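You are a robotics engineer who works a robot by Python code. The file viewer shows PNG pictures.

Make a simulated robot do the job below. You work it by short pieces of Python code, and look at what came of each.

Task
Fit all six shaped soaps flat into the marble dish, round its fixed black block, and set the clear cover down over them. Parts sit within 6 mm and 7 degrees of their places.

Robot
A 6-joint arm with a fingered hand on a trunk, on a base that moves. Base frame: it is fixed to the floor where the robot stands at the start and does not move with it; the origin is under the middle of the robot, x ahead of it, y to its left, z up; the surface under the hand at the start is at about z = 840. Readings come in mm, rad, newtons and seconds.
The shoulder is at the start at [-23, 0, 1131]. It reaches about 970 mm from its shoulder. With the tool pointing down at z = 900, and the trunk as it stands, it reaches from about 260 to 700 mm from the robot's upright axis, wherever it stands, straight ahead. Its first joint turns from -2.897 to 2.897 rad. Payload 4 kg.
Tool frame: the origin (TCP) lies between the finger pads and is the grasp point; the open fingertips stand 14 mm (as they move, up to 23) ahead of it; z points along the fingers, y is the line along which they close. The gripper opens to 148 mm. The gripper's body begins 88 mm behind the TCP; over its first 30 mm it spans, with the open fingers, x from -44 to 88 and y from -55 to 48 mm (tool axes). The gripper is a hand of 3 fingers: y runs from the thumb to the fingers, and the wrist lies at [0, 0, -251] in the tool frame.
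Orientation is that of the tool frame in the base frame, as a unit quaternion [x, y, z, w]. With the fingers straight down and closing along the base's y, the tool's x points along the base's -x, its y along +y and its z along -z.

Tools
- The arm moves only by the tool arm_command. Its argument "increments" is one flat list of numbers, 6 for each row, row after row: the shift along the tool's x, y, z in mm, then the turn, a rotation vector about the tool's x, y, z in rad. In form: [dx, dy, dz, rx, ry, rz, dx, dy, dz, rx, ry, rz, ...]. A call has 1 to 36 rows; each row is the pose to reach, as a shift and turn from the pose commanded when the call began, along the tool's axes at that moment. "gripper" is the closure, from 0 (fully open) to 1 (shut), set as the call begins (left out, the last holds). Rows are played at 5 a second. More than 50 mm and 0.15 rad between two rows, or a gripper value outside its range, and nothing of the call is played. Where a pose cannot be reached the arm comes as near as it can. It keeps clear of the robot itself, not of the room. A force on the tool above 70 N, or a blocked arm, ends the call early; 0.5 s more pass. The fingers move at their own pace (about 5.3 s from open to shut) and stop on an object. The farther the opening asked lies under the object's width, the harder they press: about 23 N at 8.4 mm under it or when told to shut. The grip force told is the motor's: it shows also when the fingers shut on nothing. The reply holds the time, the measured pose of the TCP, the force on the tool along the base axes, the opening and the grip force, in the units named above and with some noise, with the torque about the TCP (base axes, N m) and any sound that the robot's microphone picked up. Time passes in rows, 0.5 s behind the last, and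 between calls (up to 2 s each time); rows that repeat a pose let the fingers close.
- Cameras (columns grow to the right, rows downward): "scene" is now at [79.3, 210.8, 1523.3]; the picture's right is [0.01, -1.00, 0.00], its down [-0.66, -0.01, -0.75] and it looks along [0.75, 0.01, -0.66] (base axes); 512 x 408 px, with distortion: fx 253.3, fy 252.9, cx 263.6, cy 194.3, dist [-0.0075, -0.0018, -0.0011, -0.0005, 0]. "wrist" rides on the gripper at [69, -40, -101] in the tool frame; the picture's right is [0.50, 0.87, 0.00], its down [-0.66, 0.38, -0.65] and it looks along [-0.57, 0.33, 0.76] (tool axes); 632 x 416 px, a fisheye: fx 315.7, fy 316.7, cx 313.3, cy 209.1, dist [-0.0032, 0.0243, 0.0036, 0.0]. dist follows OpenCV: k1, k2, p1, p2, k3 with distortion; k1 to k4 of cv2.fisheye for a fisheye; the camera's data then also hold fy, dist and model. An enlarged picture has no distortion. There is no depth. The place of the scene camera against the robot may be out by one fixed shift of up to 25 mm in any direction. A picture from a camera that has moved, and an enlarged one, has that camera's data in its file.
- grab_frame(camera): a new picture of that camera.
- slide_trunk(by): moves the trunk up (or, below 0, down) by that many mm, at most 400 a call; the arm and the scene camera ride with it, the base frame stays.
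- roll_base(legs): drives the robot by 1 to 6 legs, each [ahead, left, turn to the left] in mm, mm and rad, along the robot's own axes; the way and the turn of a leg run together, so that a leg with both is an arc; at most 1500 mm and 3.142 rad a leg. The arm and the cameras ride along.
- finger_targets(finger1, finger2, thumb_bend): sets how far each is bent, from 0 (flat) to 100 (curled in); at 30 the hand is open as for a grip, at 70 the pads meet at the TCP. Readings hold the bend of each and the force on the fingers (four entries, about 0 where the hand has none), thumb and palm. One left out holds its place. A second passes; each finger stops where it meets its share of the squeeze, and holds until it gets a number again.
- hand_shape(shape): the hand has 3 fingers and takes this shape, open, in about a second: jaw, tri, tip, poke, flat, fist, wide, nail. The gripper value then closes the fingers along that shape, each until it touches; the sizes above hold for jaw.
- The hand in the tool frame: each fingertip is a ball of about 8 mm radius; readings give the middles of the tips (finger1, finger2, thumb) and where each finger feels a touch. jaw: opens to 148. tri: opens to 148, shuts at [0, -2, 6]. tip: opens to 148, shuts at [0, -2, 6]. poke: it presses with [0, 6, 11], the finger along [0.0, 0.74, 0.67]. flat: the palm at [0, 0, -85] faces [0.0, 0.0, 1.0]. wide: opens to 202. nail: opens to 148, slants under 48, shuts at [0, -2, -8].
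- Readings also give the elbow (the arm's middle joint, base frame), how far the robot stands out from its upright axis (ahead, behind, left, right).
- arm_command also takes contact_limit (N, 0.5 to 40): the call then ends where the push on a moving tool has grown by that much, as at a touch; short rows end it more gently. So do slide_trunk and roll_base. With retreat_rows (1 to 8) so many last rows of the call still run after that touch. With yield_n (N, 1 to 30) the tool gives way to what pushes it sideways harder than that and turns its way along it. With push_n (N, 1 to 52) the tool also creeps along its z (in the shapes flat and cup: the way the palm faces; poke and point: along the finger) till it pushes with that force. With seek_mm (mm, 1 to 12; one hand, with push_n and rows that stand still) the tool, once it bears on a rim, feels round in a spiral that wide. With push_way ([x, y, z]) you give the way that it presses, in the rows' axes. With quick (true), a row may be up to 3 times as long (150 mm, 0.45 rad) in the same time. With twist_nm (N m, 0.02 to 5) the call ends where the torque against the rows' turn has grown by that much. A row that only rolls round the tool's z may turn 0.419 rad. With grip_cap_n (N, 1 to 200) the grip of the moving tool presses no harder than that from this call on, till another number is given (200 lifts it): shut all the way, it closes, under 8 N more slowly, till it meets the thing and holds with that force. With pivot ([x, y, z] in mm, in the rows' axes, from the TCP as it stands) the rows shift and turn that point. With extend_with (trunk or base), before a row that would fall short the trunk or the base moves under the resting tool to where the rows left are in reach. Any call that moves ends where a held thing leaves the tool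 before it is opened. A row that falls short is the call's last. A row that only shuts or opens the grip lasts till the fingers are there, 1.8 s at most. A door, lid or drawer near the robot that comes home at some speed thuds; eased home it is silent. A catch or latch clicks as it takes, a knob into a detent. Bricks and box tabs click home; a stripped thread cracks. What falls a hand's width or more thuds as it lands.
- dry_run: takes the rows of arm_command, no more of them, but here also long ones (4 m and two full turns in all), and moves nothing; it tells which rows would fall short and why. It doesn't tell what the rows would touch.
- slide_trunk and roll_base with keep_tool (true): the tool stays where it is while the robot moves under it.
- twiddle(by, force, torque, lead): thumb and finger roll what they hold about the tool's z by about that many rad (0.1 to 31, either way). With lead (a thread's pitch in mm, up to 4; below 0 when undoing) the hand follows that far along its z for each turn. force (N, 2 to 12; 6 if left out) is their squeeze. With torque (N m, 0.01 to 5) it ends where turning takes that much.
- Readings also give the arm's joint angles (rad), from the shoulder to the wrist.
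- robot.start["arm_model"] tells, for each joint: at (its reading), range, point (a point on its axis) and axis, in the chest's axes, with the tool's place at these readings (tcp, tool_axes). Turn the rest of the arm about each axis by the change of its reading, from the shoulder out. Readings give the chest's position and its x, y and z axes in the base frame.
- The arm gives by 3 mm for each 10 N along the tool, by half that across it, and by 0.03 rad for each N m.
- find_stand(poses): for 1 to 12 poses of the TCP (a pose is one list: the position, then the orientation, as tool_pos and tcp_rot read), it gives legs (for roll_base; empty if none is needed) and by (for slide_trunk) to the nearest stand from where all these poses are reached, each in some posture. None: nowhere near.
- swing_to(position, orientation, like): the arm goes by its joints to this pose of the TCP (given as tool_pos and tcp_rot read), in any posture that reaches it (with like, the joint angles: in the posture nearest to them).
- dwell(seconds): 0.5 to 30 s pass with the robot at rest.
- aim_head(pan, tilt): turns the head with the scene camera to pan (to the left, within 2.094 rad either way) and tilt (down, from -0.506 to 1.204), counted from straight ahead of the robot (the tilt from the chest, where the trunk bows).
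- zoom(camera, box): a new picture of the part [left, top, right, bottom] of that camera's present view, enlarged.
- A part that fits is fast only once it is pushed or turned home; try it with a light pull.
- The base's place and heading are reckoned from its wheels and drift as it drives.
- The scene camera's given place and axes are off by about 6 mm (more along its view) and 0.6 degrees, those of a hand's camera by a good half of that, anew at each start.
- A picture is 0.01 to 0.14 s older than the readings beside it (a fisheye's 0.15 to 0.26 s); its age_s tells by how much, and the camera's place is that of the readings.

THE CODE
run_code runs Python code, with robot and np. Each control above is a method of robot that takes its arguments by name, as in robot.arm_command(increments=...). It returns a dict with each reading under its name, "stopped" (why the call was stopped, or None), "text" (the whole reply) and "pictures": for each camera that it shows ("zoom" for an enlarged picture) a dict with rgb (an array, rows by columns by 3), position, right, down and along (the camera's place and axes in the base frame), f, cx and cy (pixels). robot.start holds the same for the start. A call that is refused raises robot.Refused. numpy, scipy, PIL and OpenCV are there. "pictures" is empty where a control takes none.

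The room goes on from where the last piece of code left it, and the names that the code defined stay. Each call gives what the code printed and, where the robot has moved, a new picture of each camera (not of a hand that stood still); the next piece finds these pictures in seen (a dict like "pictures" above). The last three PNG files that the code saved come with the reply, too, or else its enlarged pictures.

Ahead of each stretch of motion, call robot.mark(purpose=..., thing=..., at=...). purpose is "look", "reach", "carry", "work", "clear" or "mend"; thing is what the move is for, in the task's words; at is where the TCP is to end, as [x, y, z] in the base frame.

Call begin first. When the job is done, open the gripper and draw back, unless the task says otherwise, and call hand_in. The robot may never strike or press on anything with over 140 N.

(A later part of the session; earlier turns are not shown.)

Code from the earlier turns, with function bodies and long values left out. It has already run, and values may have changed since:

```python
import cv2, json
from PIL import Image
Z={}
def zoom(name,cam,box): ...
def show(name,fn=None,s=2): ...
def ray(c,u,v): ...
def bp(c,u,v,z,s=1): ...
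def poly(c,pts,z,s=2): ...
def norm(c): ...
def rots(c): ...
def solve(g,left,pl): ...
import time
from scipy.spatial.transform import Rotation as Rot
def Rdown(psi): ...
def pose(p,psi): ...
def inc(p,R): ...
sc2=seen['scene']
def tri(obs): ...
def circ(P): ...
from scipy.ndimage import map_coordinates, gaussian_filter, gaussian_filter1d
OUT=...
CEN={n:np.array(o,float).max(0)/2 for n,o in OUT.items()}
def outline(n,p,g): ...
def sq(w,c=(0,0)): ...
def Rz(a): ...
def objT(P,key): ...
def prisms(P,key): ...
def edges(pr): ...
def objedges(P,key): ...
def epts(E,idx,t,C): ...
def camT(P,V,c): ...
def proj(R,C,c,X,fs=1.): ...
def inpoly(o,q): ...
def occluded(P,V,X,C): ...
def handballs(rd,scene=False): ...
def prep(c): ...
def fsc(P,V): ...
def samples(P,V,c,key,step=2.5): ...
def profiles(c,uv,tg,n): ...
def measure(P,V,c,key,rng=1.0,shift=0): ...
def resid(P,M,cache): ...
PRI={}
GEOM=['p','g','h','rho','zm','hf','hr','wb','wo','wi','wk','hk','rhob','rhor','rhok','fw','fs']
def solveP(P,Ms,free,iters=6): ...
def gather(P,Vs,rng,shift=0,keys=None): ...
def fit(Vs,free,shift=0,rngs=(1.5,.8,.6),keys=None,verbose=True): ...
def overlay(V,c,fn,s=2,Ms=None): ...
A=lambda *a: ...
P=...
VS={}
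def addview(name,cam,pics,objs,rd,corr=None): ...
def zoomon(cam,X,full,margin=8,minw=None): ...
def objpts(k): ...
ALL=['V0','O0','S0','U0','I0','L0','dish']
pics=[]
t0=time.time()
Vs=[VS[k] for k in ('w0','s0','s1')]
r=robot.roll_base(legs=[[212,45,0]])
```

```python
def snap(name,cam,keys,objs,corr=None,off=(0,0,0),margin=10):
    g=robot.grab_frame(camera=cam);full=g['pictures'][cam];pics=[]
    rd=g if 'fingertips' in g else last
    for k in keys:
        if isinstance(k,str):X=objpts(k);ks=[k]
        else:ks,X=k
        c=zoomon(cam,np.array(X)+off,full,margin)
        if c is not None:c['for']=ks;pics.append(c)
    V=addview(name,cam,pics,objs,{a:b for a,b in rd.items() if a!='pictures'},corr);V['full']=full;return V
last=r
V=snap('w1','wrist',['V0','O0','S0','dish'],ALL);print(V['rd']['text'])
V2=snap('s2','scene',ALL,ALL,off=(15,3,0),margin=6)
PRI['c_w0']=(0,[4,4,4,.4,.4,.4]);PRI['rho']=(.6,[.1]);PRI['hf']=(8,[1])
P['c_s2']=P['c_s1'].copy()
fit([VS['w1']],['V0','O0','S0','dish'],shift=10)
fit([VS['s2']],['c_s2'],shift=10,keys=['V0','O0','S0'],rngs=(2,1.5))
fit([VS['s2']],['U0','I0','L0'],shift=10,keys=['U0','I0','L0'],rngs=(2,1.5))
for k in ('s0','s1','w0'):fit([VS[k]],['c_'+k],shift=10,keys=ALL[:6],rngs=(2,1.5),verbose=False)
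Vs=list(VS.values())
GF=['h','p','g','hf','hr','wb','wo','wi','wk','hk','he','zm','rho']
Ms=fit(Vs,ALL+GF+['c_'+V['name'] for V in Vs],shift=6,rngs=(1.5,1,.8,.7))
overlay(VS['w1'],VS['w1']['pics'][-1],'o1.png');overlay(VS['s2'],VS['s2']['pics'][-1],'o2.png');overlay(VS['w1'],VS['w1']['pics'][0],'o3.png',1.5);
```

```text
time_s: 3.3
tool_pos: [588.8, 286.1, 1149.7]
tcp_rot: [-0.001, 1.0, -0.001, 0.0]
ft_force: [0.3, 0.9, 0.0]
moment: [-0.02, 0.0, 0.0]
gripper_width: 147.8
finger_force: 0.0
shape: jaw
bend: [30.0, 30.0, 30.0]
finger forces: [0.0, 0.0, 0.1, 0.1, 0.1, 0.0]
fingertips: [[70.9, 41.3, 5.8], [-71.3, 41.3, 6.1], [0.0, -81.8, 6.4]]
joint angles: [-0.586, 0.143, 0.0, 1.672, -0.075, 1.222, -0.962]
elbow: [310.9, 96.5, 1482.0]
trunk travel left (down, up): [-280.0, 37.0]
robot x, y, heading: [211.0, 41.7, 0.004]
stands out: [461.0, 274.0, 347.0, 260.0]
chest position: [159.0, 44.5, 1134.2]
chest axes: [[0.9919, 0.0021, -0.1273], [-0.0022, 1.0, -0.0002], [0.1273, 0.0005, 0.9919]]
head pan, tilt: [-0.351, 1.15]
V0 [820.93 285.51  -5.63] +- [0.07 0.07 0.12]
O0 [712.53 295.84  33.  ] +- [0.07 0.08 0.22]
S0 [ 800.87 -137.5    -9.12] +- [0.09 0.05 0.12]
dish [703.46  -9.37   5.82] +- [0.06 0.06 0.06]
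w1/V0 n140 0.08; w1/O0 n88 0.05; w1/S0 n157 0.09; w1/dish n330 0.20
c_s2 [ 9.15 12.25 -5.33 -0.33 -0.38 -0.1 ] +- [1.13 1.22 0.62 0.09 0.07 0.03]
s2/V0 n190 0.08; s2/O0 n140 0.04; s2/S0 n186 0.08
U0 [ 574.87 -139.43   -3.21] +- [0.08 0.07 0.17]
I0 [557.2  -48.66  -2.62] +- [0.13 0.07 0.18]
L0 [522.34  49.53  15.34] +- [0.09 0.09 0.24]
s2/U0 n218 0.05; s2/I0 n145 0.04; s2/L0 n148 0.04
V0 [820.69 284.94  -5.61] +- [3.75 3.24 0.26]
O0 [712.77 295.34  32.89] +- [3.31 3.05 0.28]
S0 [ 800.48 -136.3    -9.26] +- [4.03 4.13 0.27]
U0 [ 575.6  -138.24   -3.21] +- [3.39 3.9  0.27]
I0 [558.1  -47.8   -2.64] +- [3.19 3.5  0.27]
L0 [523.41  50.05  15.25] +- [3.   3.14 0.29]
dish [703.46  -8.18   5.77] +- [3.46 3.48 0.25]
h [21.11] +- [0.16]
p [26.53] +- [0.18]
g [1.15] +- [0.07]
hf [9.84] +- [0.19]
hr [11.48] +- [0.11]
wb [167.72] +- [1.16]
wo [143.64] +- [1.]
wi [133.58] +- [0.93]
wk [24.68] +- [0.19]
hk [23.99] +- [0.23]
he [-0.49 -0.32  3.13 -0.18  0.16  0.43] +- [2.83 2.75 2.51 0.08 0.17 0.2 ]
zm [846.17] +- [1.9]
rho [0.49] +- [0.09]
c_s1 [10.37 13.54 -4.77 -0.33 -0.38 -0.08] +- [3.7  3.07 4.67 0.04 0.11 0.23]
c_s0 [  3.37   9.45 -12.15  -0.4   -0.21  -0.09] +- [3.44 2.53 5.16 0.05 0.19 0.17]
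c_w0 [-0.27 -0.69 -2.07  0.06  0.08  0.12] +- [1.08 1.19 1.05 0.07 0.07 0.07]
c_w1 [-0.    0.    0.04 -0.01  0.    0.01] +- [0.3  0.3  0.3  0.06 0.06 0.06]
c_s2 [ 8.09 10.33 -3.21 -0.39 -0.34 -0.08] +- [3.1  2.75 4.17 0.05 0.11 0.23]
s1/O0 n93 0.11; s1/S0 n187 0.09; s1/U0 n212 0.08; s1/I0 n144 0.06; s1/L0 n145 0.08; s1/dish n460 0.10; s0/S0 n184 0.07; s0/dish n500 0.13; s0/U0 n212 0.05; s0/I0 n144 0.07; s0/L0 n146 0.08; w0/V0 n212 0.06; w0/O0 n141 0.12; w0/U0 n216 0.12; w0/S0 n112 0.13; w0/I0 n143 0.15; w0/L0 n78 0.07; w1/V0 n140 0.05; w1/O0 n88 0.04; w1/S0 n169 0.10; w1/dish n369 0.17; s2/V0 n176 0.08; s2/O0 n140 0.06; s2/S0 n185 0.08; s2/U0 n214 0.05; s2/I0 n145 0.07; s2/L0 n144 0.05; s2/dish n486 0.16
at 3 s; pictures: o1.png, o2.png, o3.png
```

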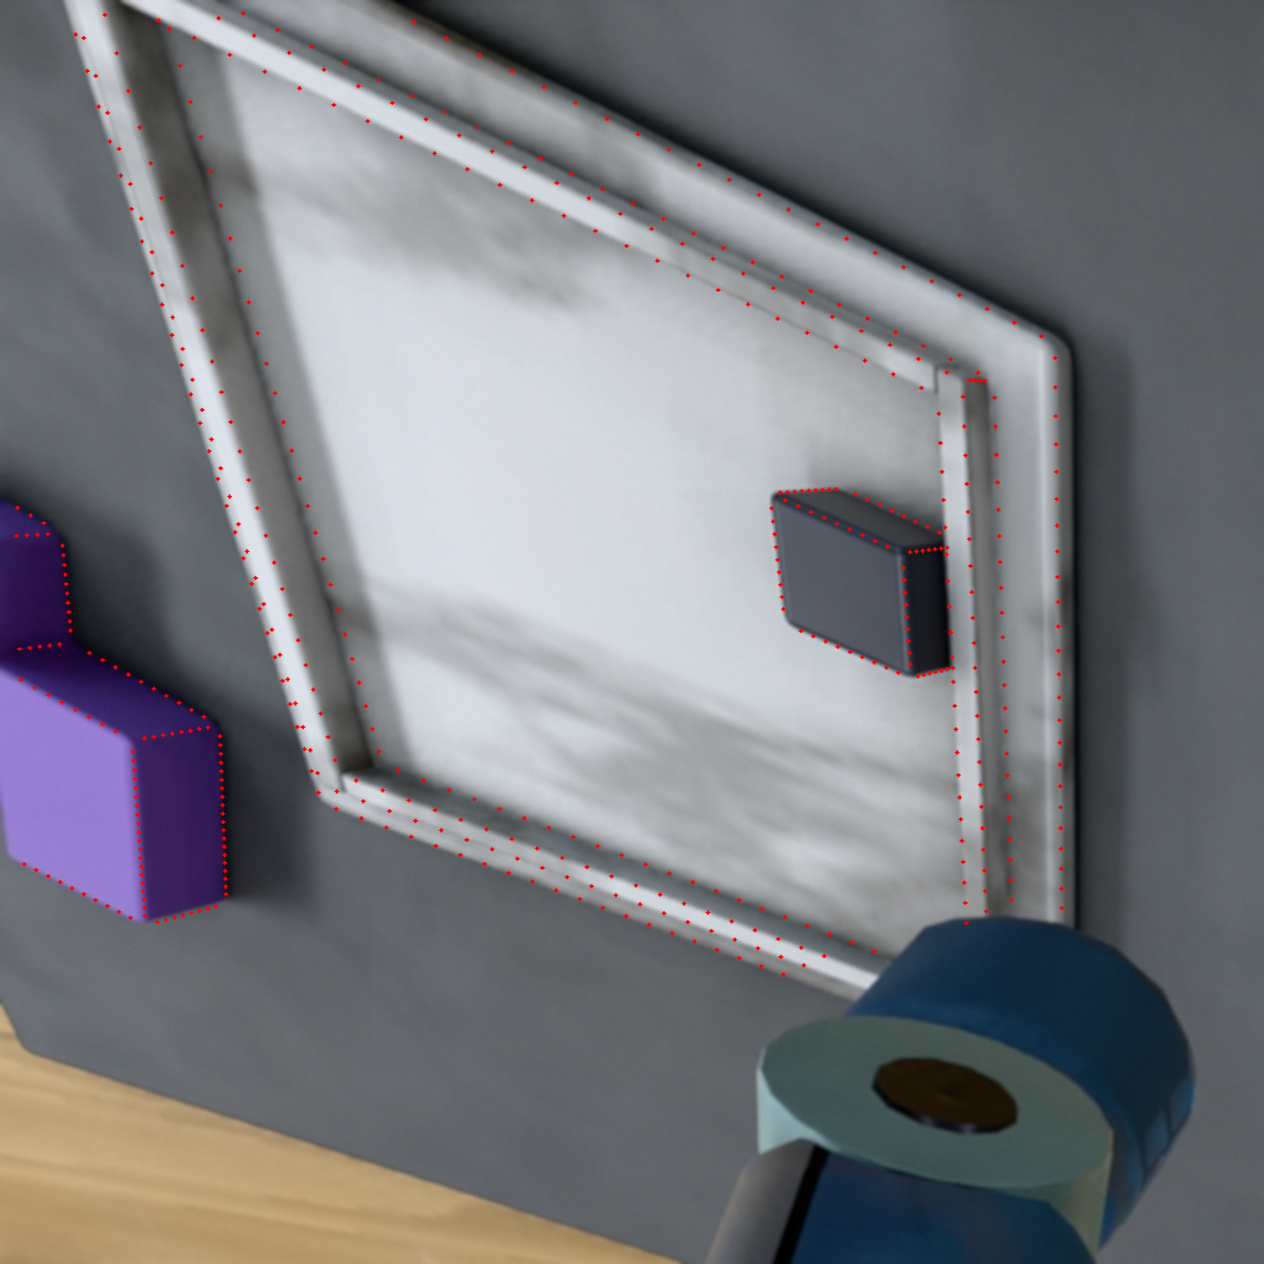

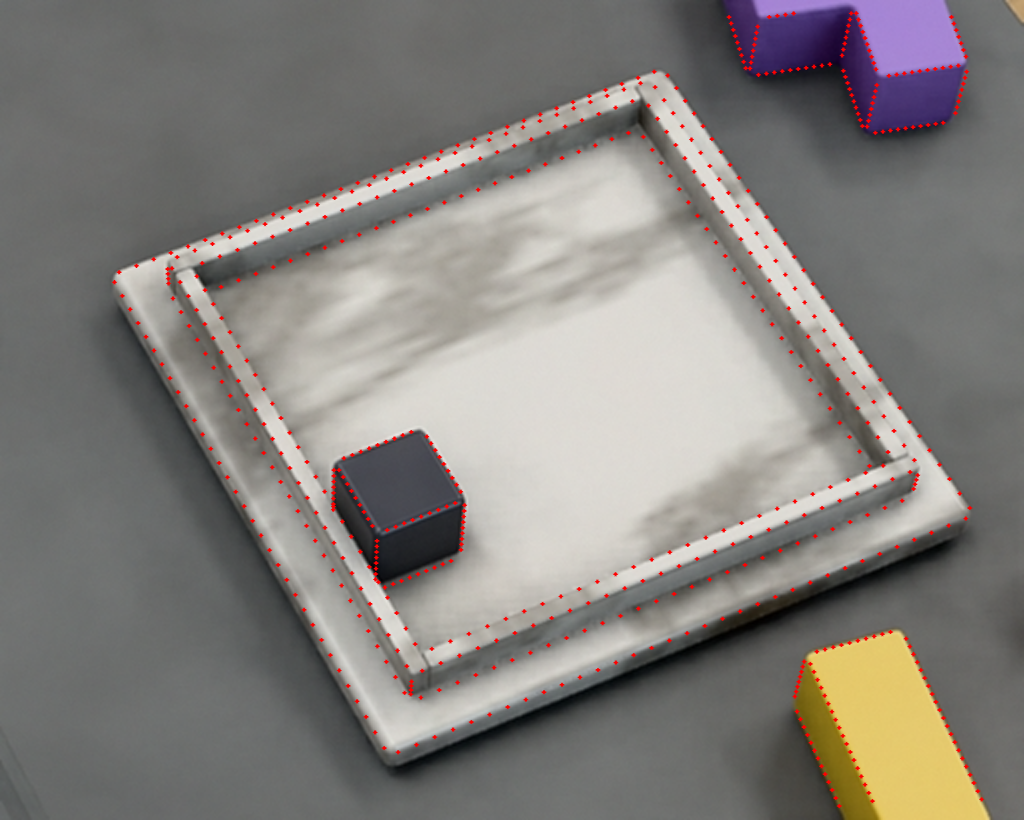

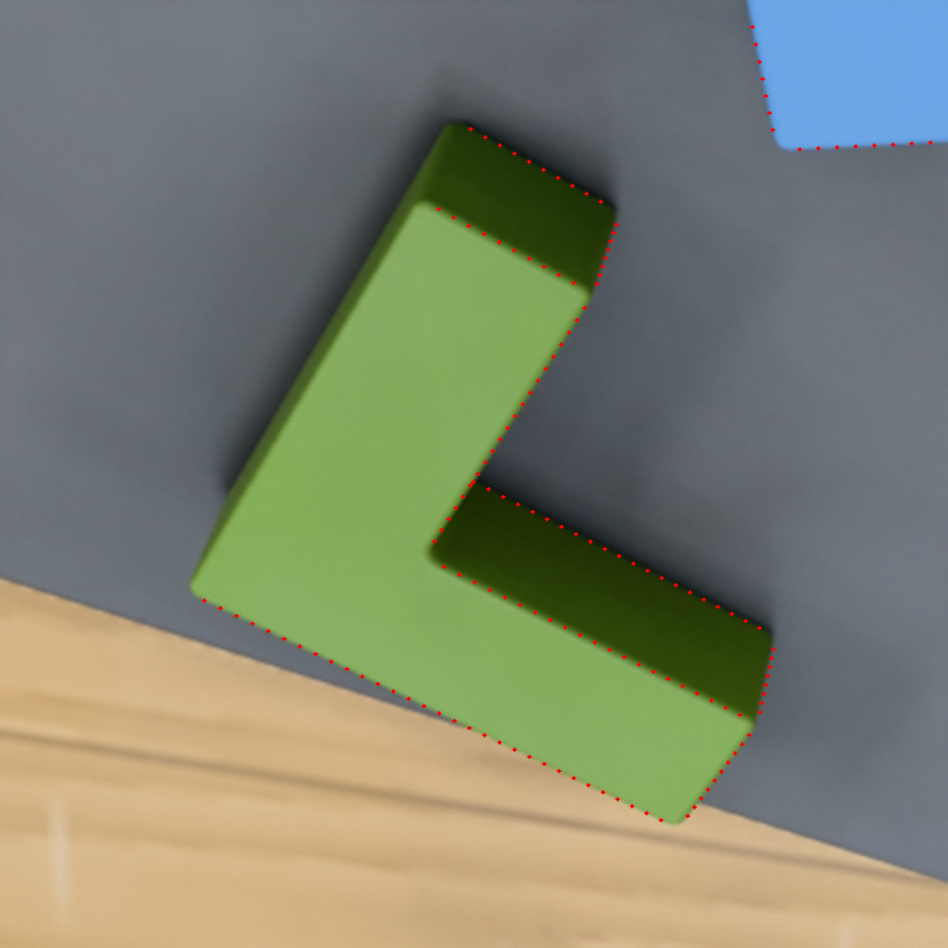

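```python
def mpose(rd=None):
    rd=rd or last;return np.array(rd['tool_pos'],float),Rot.from_quat(rd['tcp_rot']).as_matrix()
def psi_of(R,near):
    M=R@np.diag([-1.,1,-1]);a=np.degrees(np.arctan2(M[1,0]-M[0,1],M[0,0]+M[1,1]));return near+(a-near+180)%360-180
cmd=dict(p=mpose()[0],R=mpose()[1],psi=0.)
def brief(r):
    p,R=mpose(r)
    print('t',r['time_s'],'stop',r['stopped'],'| p',p,'psi %.2f'%psi_of(R,cmd['psi']),'tilt',np.degrees(R[:2,2]),'| cmd',cmd['p'],'%.2f'%cmd['psi'])
    print('   F',r['ft_force'],'M',r['moment'],'w',r['gripper_width'],'grip',r['finger_force'],'ff',r['finger forces'],'bend',r['bend'],'tips',r['fingertips'])
    print('   q',r['joint angles'],'chest',r['chest position'],r['robot x, y, heading'])
    known=('time_s','tool_pos','tcp_rot','ft_force','moment','gripper_width','finger_force','shape','bend','finger forces','fingertips','joint angles','elbow','trunk travel','robot x','stands out','chest','head pan')
    for l in r['text'].split('\n'):
        if not l.startswith(known):print('   >',l)
def plan(p,psi=None,R=None,up=0,down=0,vmax=38,wmax=.135,nmin=2,hold=0,rs=(0,1)):
    p0,R0,s0=cmd['p'],cmd['R'],cmd['psi'];p=np.array(p,float)
    if R is None:R=R0 if psi is None else Rdown(psi)
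    psi=psi_of(R,s0 if psi is None else psi)
    tilt=Rot.from_matrix(R@(Rz(psi-s0)@R0).T).as_rotvec()
    u=np.linspace(0,1,400)[:,None]
    c1=p0+([0,0,up] if up else (p-p0)/3);c2=p+([0,0,down] if down else (p0-p)/3)
    B=(1-u)**3*p0+3*u*(1-u)**2*c1+3*u*u*(1-u)*c2+u**3*p
    L=np.r_[0,np.cumsum(np.linalg.norm(np.diff(B,axis=0),axis=1))]+u[:,0]*1e-6
    for n in range(nmin,37-hold):
        t=(np.arange(n)+.5)/n;v=np.minimum(1,np.minimum(t,1-t)/.2+.1);s=np.r_[0,np.cumsum(v)/v.sum()]
        X=np.stack([np.interp(s*L[-1],L,B[:,i]) for i in range(3)],1);a=np.clip((s-rs[0])/(rs[1]-rs[0]),0,1)
        if np.linalg.norm(np.diff(X,axis=0),axis=1).max()<=vmax and np.abs(np.diff(a)).max()*np.radians(abs(psi-s0))<=wmax:break
    rows=[]
    for x,k in zip(X[1:],a[1:]):
        Rk=Rot.from_rotvec(tilt*k).as_matrix()@Rz((psi-s0)*k)@R0;rv=Rot.from_matrix(R0.T@Rk).as_rotvec()
        if abs((psi-s0)*k)>180:nv=np.linalg.norm(rv);rv=rv*(nv-2*np.pi)/nv
        rows.append(np.r_[R0.T@(x-p0),rv])
    rows+=[rows[-1]]*hold
    return [float(x) for x in np.ravel(rows)],dict(p=p,R=R,psi=psi),X
def move(p,psi=None,R=None,up=0,down=0,vmax=38,wmax=.135,nmin=2,hold=0,rs=(0,1),dry=False,**kw):
    global last
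    rows,new,X=plan(p,psi,R,up,down,vmax,wmax,nmin,hold,rs)
    d=robot.dry_run(increments=rows)['text']
    if dry or not d.startswith('every row'):
        print(len(rows)//6,'rows;',d);print(X)
        if dry:return
        raise RuntimeError('not in reach')
    r=robot.arm_command(increments=rows,**kw);last=r
    if r['stopped']:
        q,R=mpose(r);cmd.update(p=q,R=new['R'] if abs(new['psi']-cmd['psi'])<.3 else R,psi=psi_of(R,new['psi']))
    else:cmd.update(new)
    brief(r);return r
def corner_grasp(key,corner,dirdeg):
    # outer corner (local), thumb in the inner corner along dirdeg (local)
    w=P['p'][0]-P['g'][0];r=(w+16)/(np.cos(np.radians(15))+.7071);k=w+8-.7071*r
    R,t=objT(P,key);c=np.r_[corner,0]+Rz(dirdeg)@[k*2**.5,0,0]
    return R@c+t,P[key][2]+dirdeg+90,r
c,psi,rr=corner_grasp('V0',outline('V',P['p'][0],P['g'][0])[1],135);print(c,psi-360,rr)
robot.mark(purpose='reach',thing='green V-shaped soap',at=[float(c[0]),float(c[1]),877.])
r=move([c[0],c[1],925],psi-360,down=70,gripper=0.6)
```

```text
[841.63 259.45 846.17] -140.61091060924036 24.73149984840003
t 8.2 stop None | p [840.7 259.2 924.5] psi -140.74 tilt [-0.15  0.07] | cmd [841.63 259.45 925.  ] -140.61
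   F [-1.3, 0.5, 0.7] M [-0.02, 0.04, 0.02] w 59.6 grip 0.1 ff [0.0, 0.0, 0.1, 0.0, 0.0, 0.0] bend [54.0, 54.0, 54.0] tips [[32.8, 18.4, 6.1], [-33.0, 19.2, 5.9], [-0.7, -37.0, 6.2]]
   q [-0.321, 0.983, 0.0, 0.84, -0.04, 1.199, 1.22] chest [159.0, 44.4, 1134.1] [211.4, 41.8, 0.004]
   > joints allow a turn about the tool's z of: [1.745, -4.189]
at 8 s; pictures: scene, wrist
```

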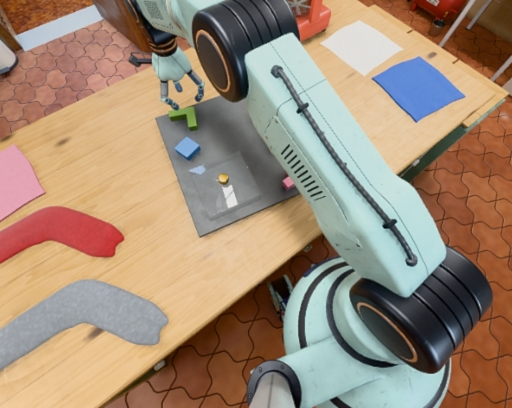

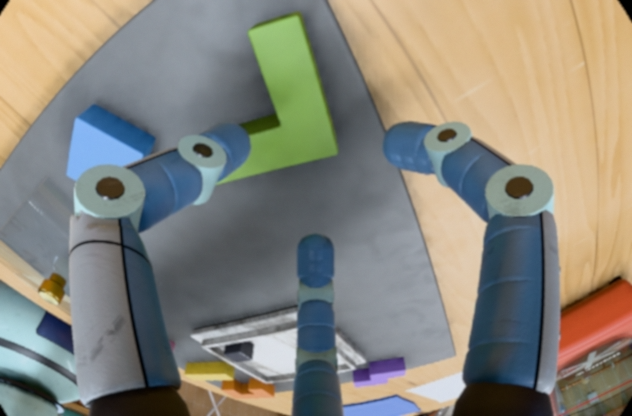

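```python
def handballs(rd,scene=False):
    R=Rot.from_quat(rd['tcp_rot']).as_matrix();p=np.array(rd['tool_pos']);B=[]
    for t,az in zip(rd['fingertips'],(30,150,270)):
        t=np.array(t);u=np.array([np.cos(np.radians(az)),np.sin(np.radians(az)),0]);ez=np.array([0,0,1.]);r=t@u
        pts=[t,u*np.interp(r,[8,37.5,82],[20,47,83])+ez*(t[2]-17),u*np.interp(r,[8,37.5,82],[40,60,80])+ez*np.interp(r,[8,37.5,82],[-28,-33,-41]),u*36-ez*88]
        for a,b,ra,rb in zip(pts,pts[1:],(10.5,13,15),(13,15,15)):
            for s in np.linspace(0,1,7):B.append((p+R@(a+(b-a)*s),ra+(rb-ra)*s))
    if scene:B+=[(p+R@np.array([0,0,-z]),62) for z in (125,160,200,250,300)]+[(p+R@np.array([72,-42,-105]),30)]
    return B
def prisms(P,key):
    R,t=objT(P,key);g=lambda k:P[k][0]
    if key=='dish':
        return [dict(o=sq(g('wb')),z0=0,z1=g('hf'),R=R,t=t,rho=g('rhob'),e='t'),
                dict(o=sq(g('wo')),z0=g('hf'),z1=g('hf')+g('hr'),R=R,t=t,rho=g('rhor'),hole=g('wi'),e=RIME,cb=1),
                dict(o=sq(g('wi'))[::-1],z0=g('hf'),z1=g('hf')+g('hr'),R=R,t=t,rho=g('rhor'),ghost=1,e=RIME,cb=1),
                dict(o=sq(g('wk'),(-g('p'),2*g('p'))),z0=g('hf'),z1=g('hf')+g('hk'),R=R,t=t,rho=g('rhok'),e='tbv')]
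    return [dict(o=outline(key[0],g('p'),g('g')),z0=0,z1=g('h'),R=R,t=t,rho=g('rho'),e='tbv')]
RIME='t'
V=snap('w2','wrist',['V0','O0','S0','dish'],ALL)
P['hf']=A(10.5);P['hr']=A(10);P['hk']=A(22)
PRI['c_w2']=(0,[5,5,5,.06,.06,.06])
fit([V],['c_w2'],shift=8,keys=['V0','O0'])
PRI['c_w2']=PRI['c_w1']
Vs=list(VS.values())
fit(Vs,ALL[:6]+['h','p','g','he','zm','rho']+['c_'+V['name'] for V in Vs],keys=ALL[:6],shift=3,rngs=(1.5,1,.8,.7))
overlay(V,V['pics'][0],'o1.png',1.5);overlay(V,V['pics'][-1],'o2.png',2)
zoom('f','wrist',[370,100,490,200]);show('f',s=1.5)
```

```text
c_w2 [ 5.71 -5.4   1.35  0.01  0.01 -0.01] +- [0.18 0.2  0.23 0.06 0.06 0.05]
w2/V0 n68 0.02; w2/O0 n59 0.11
V0 [814.77 284.28  -5.59] +- [0.54 0.55 0.25]
O0 [709.23 294.49  32.89] +- [0.41 0.34 0.27]
S0 [ 795.08 -128.42   -9.16] +- [1.57 1.12 0.25]
U0 [ 574.97 -130.66   -3.14] +- [1.54 1.2  0.26]
I0 [557.8  -42.04  -2.59] +- [1.2  1.04 0.26]
L0 [523.81  53.83  15.26] +- [0.88 0.98 0.28]
h [20.71] +- [0.09]
p [25.97] +- [0.07]
g [1.11] +- [0.07]
he [-0.88 -2.53  7.72 -0.01  0.19  0.5 ] +- [0.84 1.17 1.41 0.06 0.17 0.19]
zm [848.85] +- [1.65]
rho [0.49] +- [0.09]
c_s1 [ 6.5   8.15  7.59 -0.4  -0.43 -0.12] +- [2.81 1.77 2.5  0.06 0.11 0.22]
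c_s0 [ 4.   10.18  1.6  -0.47 -0.3  -0.07] +- [2.9  1.71 2.59 0.07 0.19 0.17]
c_w0 [-1.76  2.11 -0.02 -0.03  0.1   0.08] +- [1.04 0.63 0.85 0.06 0.08 0.06]
c_w1 [ 0.01  0.07 -0.07 -0.02  0.   -0.01] +- [0.3  0.3  0.3  0.05 0.05 0.05]
c_s2 [ 5.61  7.85  7.69 -0.51 -0.34 -0.11] +- [1.99 1.45 2.28 0.08 0.11 0.22]
c_w2 [-0.01 -0.11  0.14  0.02 -0.    0.02] +- [0.3  0.3  0.3  0.05 0.05 0.05]
s1/O0 n91 0.09; s1/S0 n184 0.06; s1/U0 n205 0.08; s1/I0 n138 0.07; s1/L0 n142 0.09; s0/S0 n181 0.06; s0/U0 n206 0.08; s0/I0 n138 0.07; s0/L0 n143 0.08; w0/V0 n203 0.05; w0/O0 n142 0.14; w0/U0 n211 0.12; w0/S0 n38 0.14; w0/I0 n100 0.13; w0/L0 n72 0.06; w1/V0 n133 0.07; w1/O0 n88 0.05; w1/S0 n171 0.10; s2/V0 n172 0.08; s2/O0 n140 0.07; s2/S0 n182 0.06; s2/U0 n207 0.05; s2/I0 n139 0.08; s2/L0 n141 0.06; w2/V0 n61 0.02; w2/O0 n60 0.11; w2/S0 n143 0.10
at 8 s; pictures: o1.png, o2.png, f.png
```

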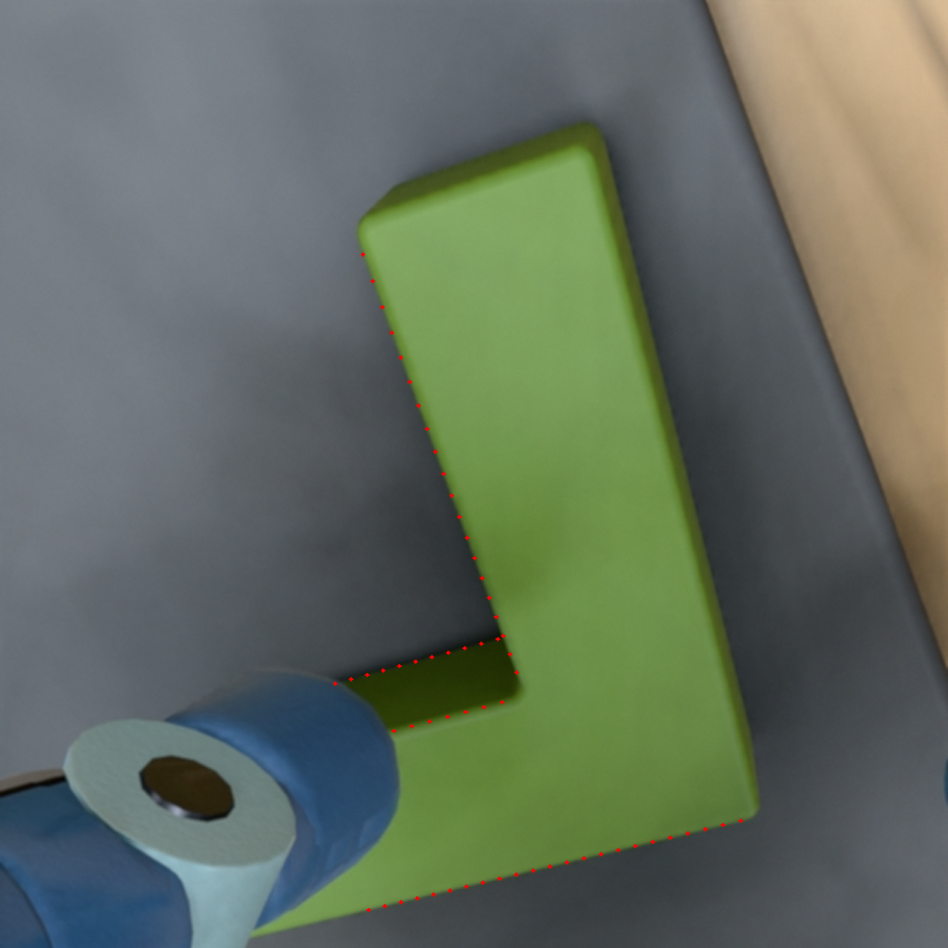

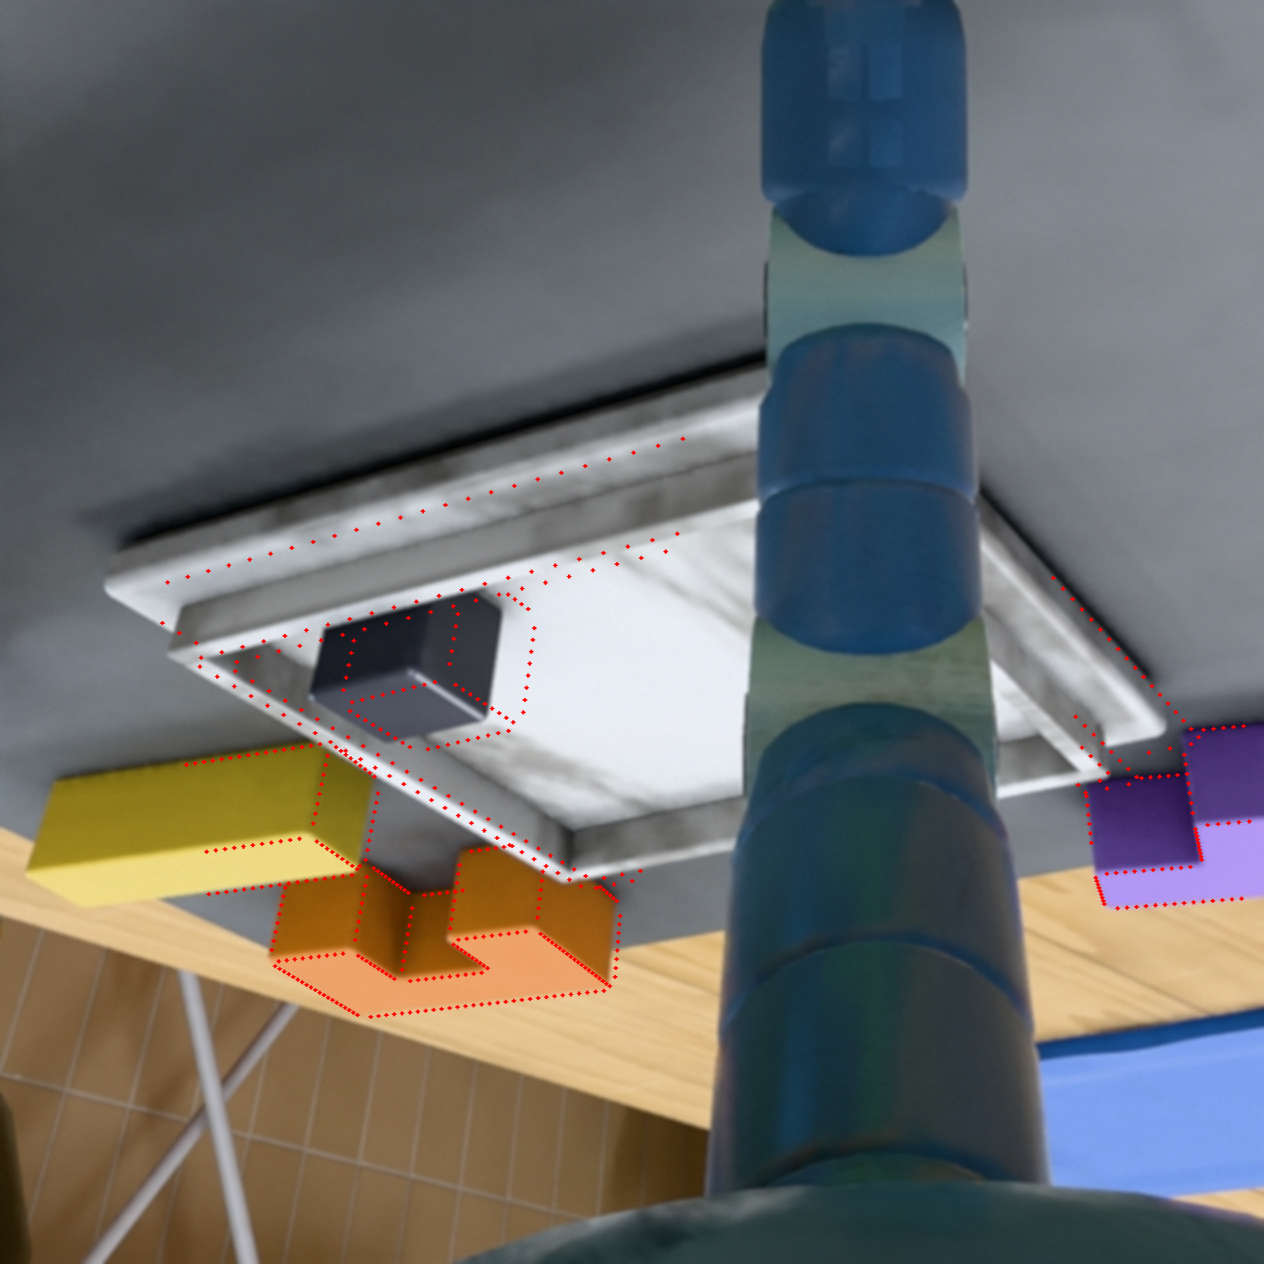

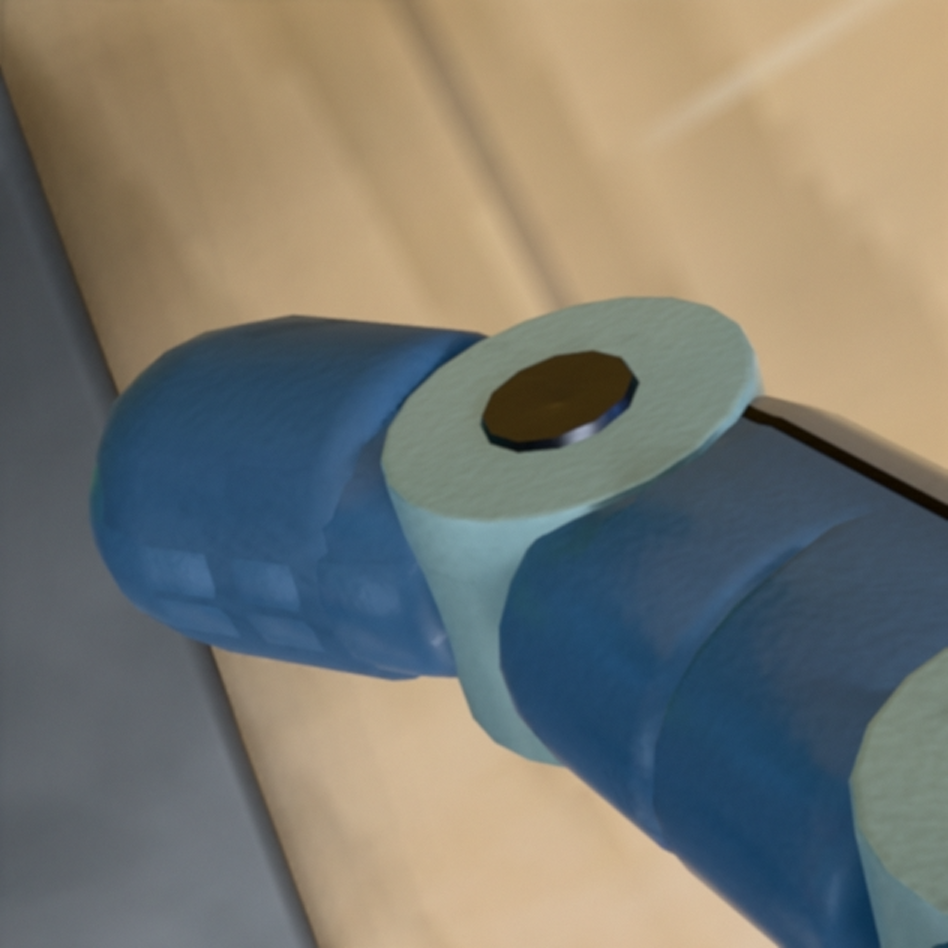

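```python
V['pics'][-1]['for']=['dish','U0','I0']
k=25.97/26.6
P['wb']=A(166.5*k);P['wo']=A(144.2*k);P['wi']=A(134.2*k);P['wk']=A(24.5);P['dish']=A(700.2,-3.2,5.85);P['hf']=A(10);P['hk']=A(21)
fit([VS['w2']],['dish'],keys=['dish'],shift=4)
Vs=list(VS.values())
fit(Vs,['dish','hf','hr','wb','wo','wi','wk','hk'],keys=['dish'],shift=2,rngs=(1.2,1,.8,.7))
PRI['zm']=(846,[6]);PRI['he']=(0,[4,4,8,.4,.4,.4])
fit(Vs,ALL+GF+['c_'+V['name'] for V in Vs],rngs=(1,.8,.7))
overlay(V,V['pics'][-1],'o2.png',2)
def tipover(V,c,s=1):
    R,C=camT(P,dict(corr=['he']),c);p,Rt=mpose(V['rd']);im=cv2.resize(c['rgb'],None,fx=s,fy=s,interpolation=cv2.INTER_CUBIC)
    for t in V['rd']['fingertips']:
        x=p+Rt@t;v=(x-C)/np.linalg.norm(x-C);a=np.cross(v,[0,0,1]);a/=np.linalg.norm(a);b=np.cross(v,a)
        th=np.linspace(0,6.28,60);uv,_=proj(R,C,c,x+8*(np.outer(np.cos(th),a)+np.outer(np.sin(th),b)))
        for u in uv:cv2.circle(im,tuple(int(round(x*16)) for x in (u+.5)*s-.5),20,(255,0,0),-1,cv2.LINE_AA,4)
    return im
zoom('t1','wrist',[370,100,470,200]);zoom('t2','wrist',[266,215,366,315]);zoom('t3','wrist',[170,100,270,200])
Image.fromarray(np.hstack([tipover(V,Z[k]) for k in ('t3','t2','t1')])).save('o1.png')
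Image.fromarray(np.hstack([tipover(VS['w0'],Z[k]) for k in ('w_dish','w_thumb')])).save('o3.png')
```

```text
dish [698.6   -4.18   6.29] +- [0.13 0.15 0.15]
w2/dish n184 0.31
dish [700.22  -3.04   5.79] +- [0.05 0.04 0.03]
hf [9.63] +- [0.08]
hr [11.2] +- [0.08]
wb [164.35] +- [0.08]
wo [140.75] +- [0.08]
wi [130.84] +- [0.08]
wk [24.4] +- [0.09]
hk [23.11] +- [0.12]
s1/dish n366 0.11; s0/dish n397 0.13; w1/dish n291 0.19; s2/dish n385 0.16; w2/dish n188 0.39
V0 [815.46 284.49  -5.63] +- [0.47 0.57 0.27]
O0 [709.44 294.77  32.91] +- [0.4  0.31 0.28]
S0 [ 795.9  -129.51   -9.24] +- [1.64 0.94 0.27]
U0 [ 574.77 -131.27   -3.26] +- [1.64 1.04 0.27]
I0 [557.51 -42.3   -2.68] +- [1.27 0.94 0.27]
L0 [523.43  53.91  15.23] +- [0.9  0.95 0.29]
dish [700.39  -3.4    5.74] +- [1.07 0.58 0.26]
h [20.7] +- [0.08]
p [26.05] +- [0.06]
g [1.09] +- [0.06]
hf [9.72] +- [0.1]
hr [11.28] +- [0.08]
wb [164.94] +- [0.38]
wo [141.26] +- [0.33]
wi [131.28] +- [0.3]
wk [24.32] +- [0.1]
hk [23.26] +- [0.12]
he [ 0.14 -0.81  4.6  -0.09  0.1   0.4 ] +- [0.78 2.38 2.8  0.05 0.17 0.2 ]
zm [852.13] +- [3.63]
rho [0.49] +- [0.09]
c_s1 [ 4.98  9.11  3.07 -0.29 -0.32 -0.07] +- [2.88 2.13 3.61 0.03 0.11 0.23]
c_s0 [ 1.33  8.83 -2.18 -0.39 -0.15 -0.12] +- [2.92 2.81 2.97 0.04 0.2  0.17]
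c_w0 [-1.36  2.06  0.16 -0.01  0.08  0.14] +- [1.01 0.58 0.61 0.05 0.06 0.05]
c_w1 [ 0.01 -0.   -0.   -0.06 -0.   -0.  ] +- [0.3  0.3  0.3  0.05 0.05 0.04]
c_s2 [ 4.84  9.04  3.53 -0.34 -0.27 -0.08] +- [2.04 1.79 3.52 0.04 0.11 0.23]
c_w2 [ 0.   -0.01  0.01  0.06  0.    0.01] +- [0.3  0.3  0.3  0.05 0.05 0.04]
s1/O0 n91 0.14; s1/S0 n184 0.07; s1/U0 n205 0.08; s1/I0 n138 0.06; s1/L0 n142 0.07; s1/dish n366 0.08; s0/S0 n181 0.07; s0/dish n399 0.08; s0/U0 n206 0.07; s0/I0 n138 0.07; s0/L0 n143 0.08; w0/V0 n203 0.07; w0/O0 n141 0.12; w0/U0 n211 0.13; w0/S0 n48 0.18; w0/I0 n101 0.13; w0/L0 n72 0.07; w1/V0 n133 0.06; w1/O0 n88 0.03; w1/S0 n169 0.09; w1/dish n290 0.16; s2/V0 n157 0.08; s2/O0 n140 0.06; s2/S0 n182 0.08; s2/U0 n208 0.05; s2/I0 n139 0.07; s2/L0 n141 0.05; s2/dish n391 0.12; w2/V0 n63 0.03; w2/O0 n53 0.04; w2/S0 n152 0.11; w2/U0 n178 0.26; w2/I0 n69 0.36; w2/dish n208 0.21
at 8 s; pictures: o2.png, o1.png, o3.png
```

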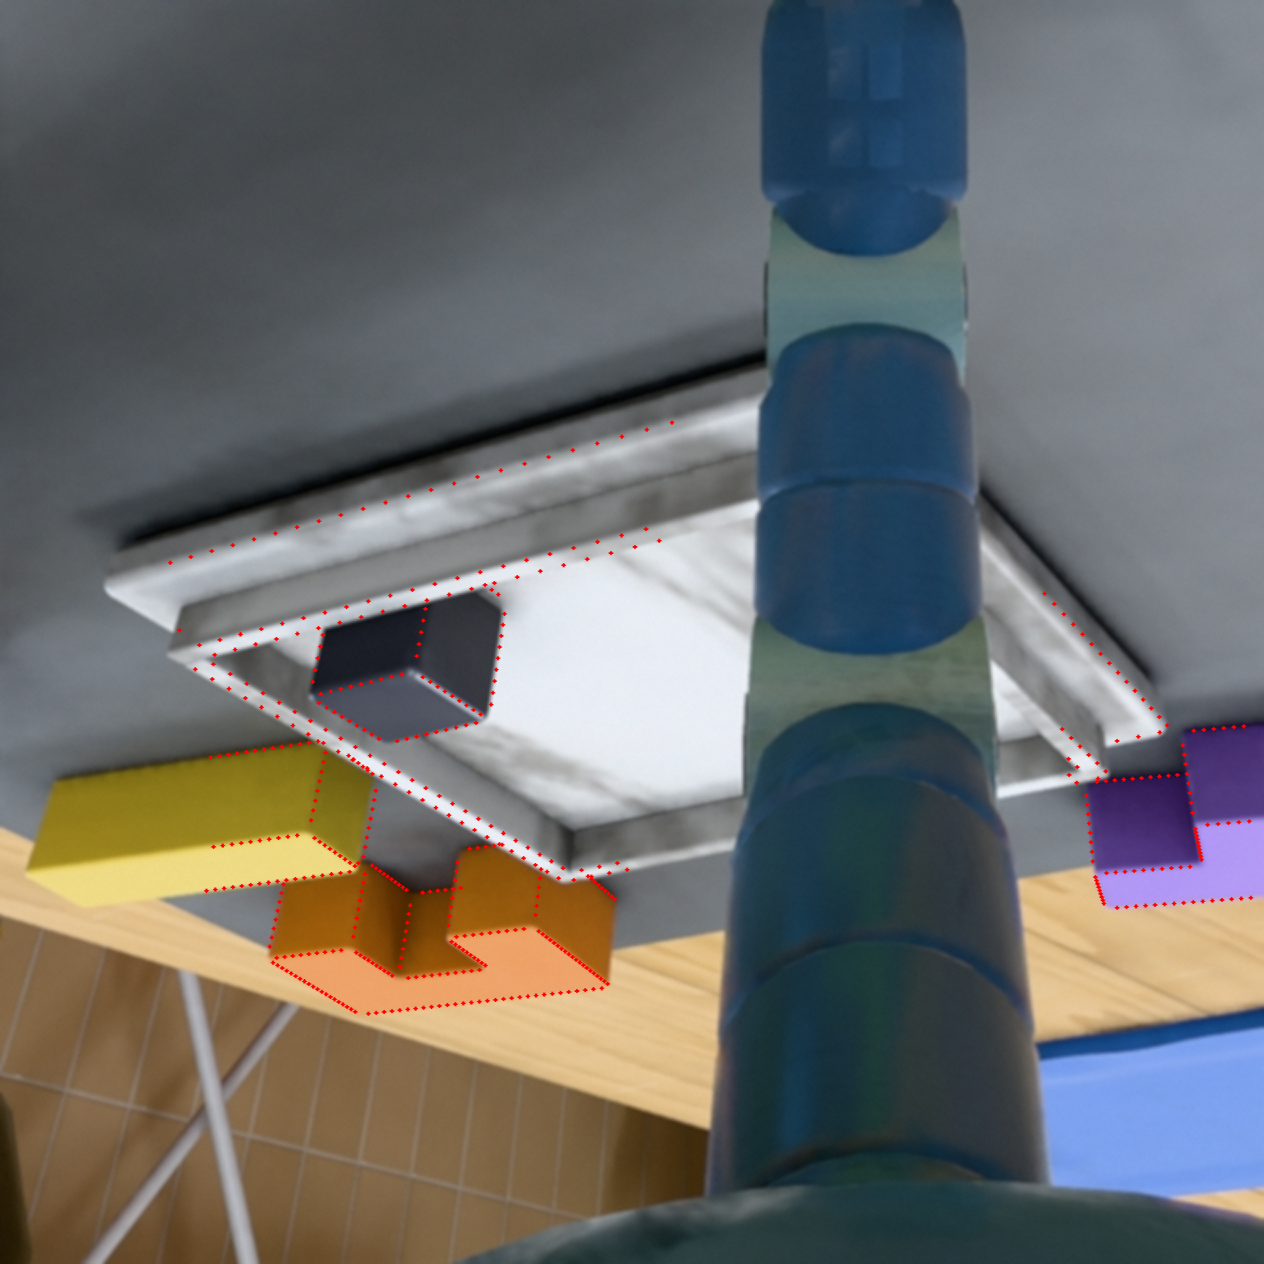

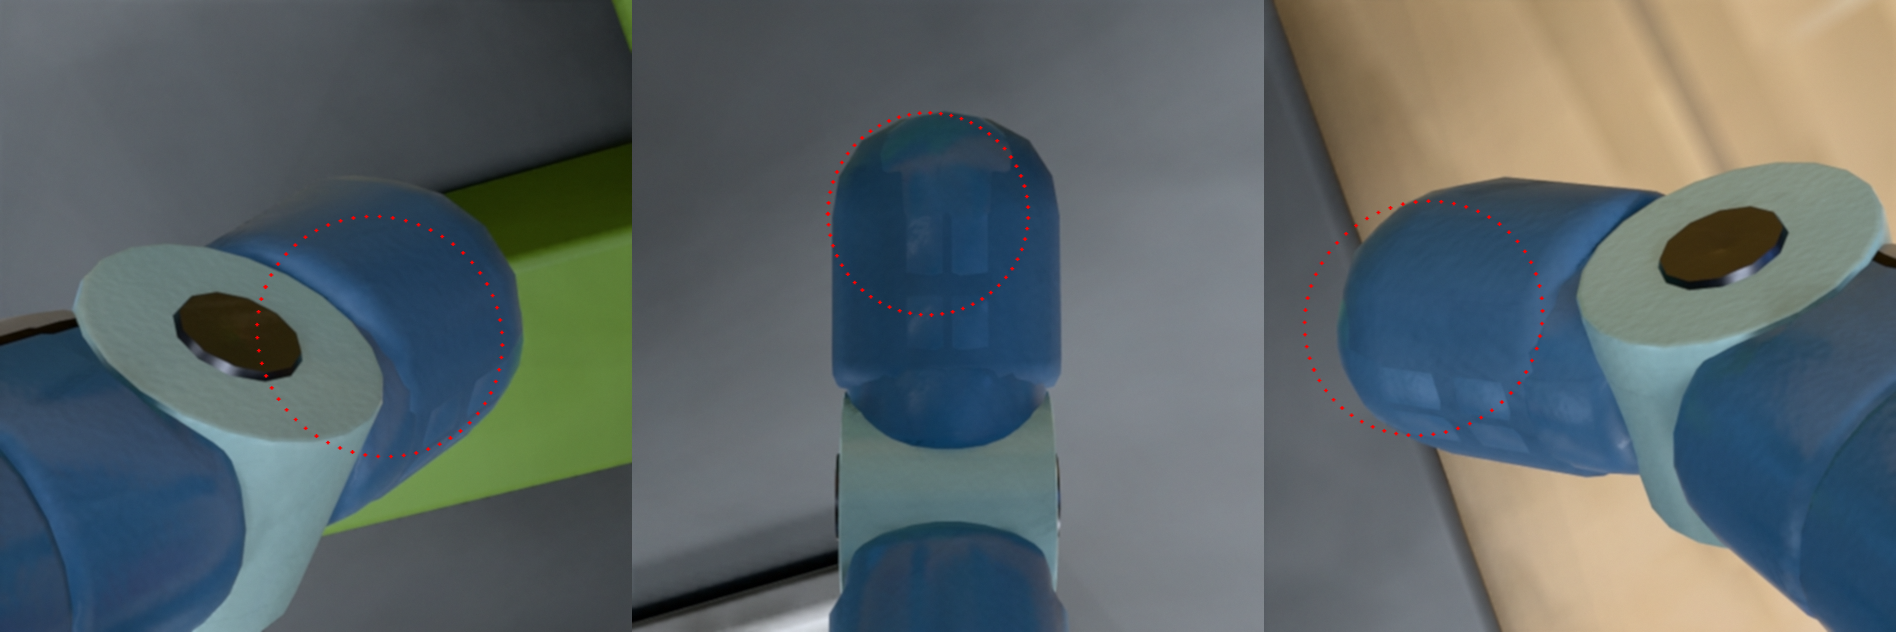

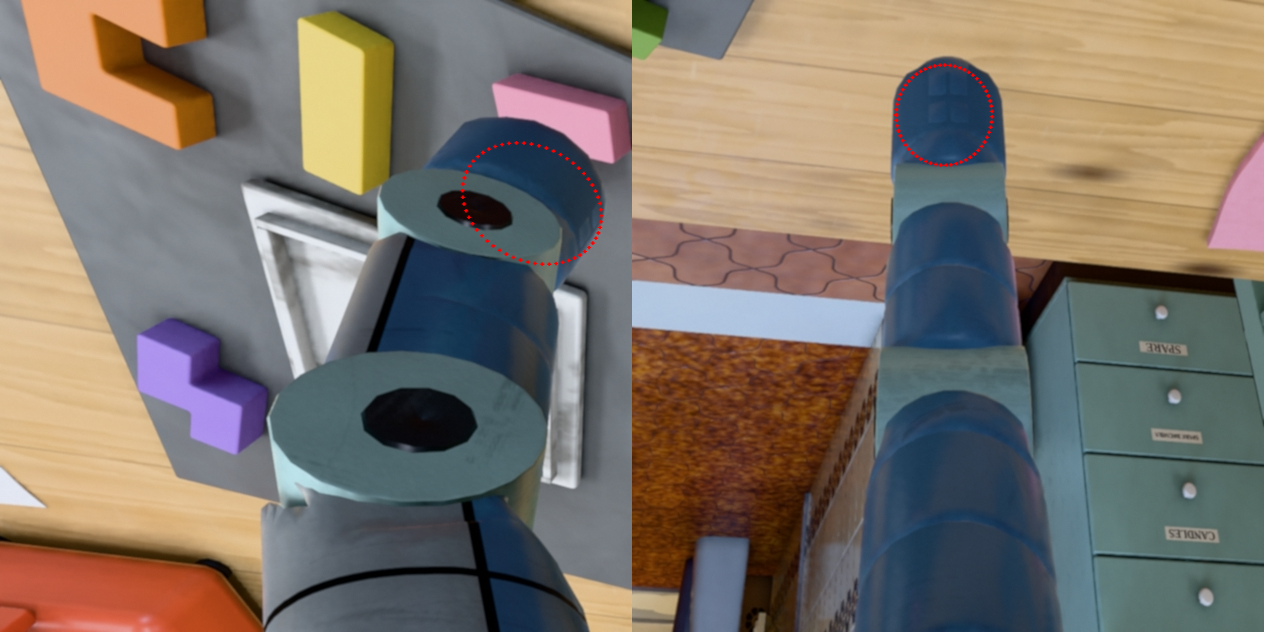

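```python
def off():
    p,R=mpose();return cmd['p']-p,cmd['psi']-psi_of(R,cmd['psi'])
def grip(g,n=1,**kw):
    global last
    last=robot.arm_command(increments=[0.]*6*n,gripper=g,**kw);brief(last);return last
c,psi,rr=corner_grasp('V0',outline('V',P['p'][0],P['g'][0])[1],135);print(c,psi-360,rr)
dp,ds=off()
move(np.r_[c[:2],874.3]+dp,psi-360+ds,down=25,vmax=14)
grip(1.0,grip_cap_n=10)
```

```text
[835.99 259.47 852.13] -140.63215976468499 24.482332524889156
t 9.7 stop None | p [836.9 260.  875.4] psi -140.74 tilt [-0.15  0.07] | cmd [836.91 259.72 874.8 ] -140.50
   F [0.0, -0.6, 0.1] M [0.01, -0.01, 0.0] w 59.6 grip 0.1 ff [0.0, 0.1, 0.0, 0.0, 0.0, 0.1] bend [54.0, 54.0, 54.0] tips [[32.8, 18.4, 6.1], [-33.0, 19.2, 5.9], [-0.7, -37.0, 6.2]]
   q [-0.321, 1.03, 0.0, 0.89, -0.042, 1.101, 1.223] chest [158.8, 44.4, 1134.1] [211.4, 41.8, 0.004]
   > joints allow a turn about the tool's z of: [1.745, -4.189]
t 12.4 stop None | p [837.  260.1 875.6] psi -140.74 tilt [-0.04  0.11] | cmd [836.91 259.72 874.8 ] -140.50
   F [-0.1, 0.2, 0.0] M [-0.02, 0.02, 0.0] w 0.0 grip 2.8 ff [0.0, 0.1, 0.0, 0.1, 0.0, 0.0] bend [69.0, 69.0, 70.0] tips [[6.6, 4.6, 6.9], [-6.8, 5.3, 7.1], [-0.4, -5.6, 7.1]]
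   q [-0.321, 1.03, 0.0, 0.89, -0.042, 1.101, 1.223] chest [158.9, 44.4, 1134.1] [211.4, 41.8, 0.004]
   > mean force: [-0.07, 0.09, -0.22]
   > joints allow a turn about the tool's z of: [1.745, -4.189]
at 12 s; pictures: scene, wrist
```

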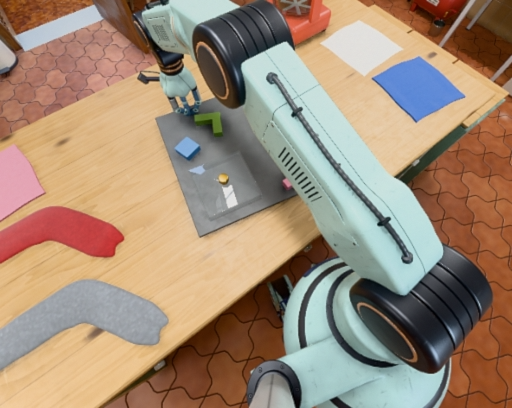

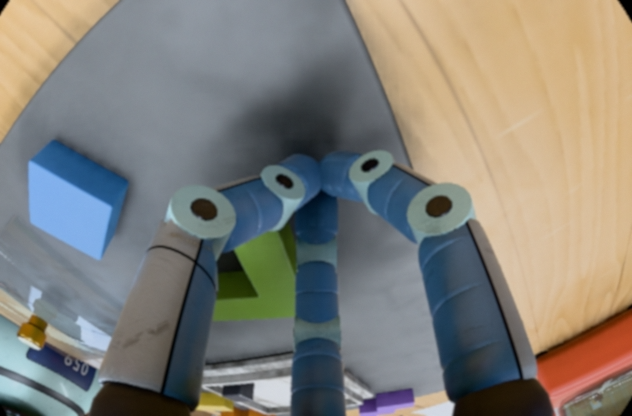

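```python
print(bp(seen['scene'],208,123,862)-bp(seen['scene'],183,118,862))
zoom('s_t','scene',[160,80,240,144]);show('s_t')
zoom('t2','wrist',[250,120,390,260])
V3=dict(rd=last)
Image.fromarray(tipover(V3,Z['t2'],2)).save('o1.png')
zoom('t3','wrist',[170,190,370,390]);show('t3',s=1.5)
```

```text
[-45.61 -68.14   0.  ]
at 12 s; pictures: s_t.png, o1.png, t3.png
```

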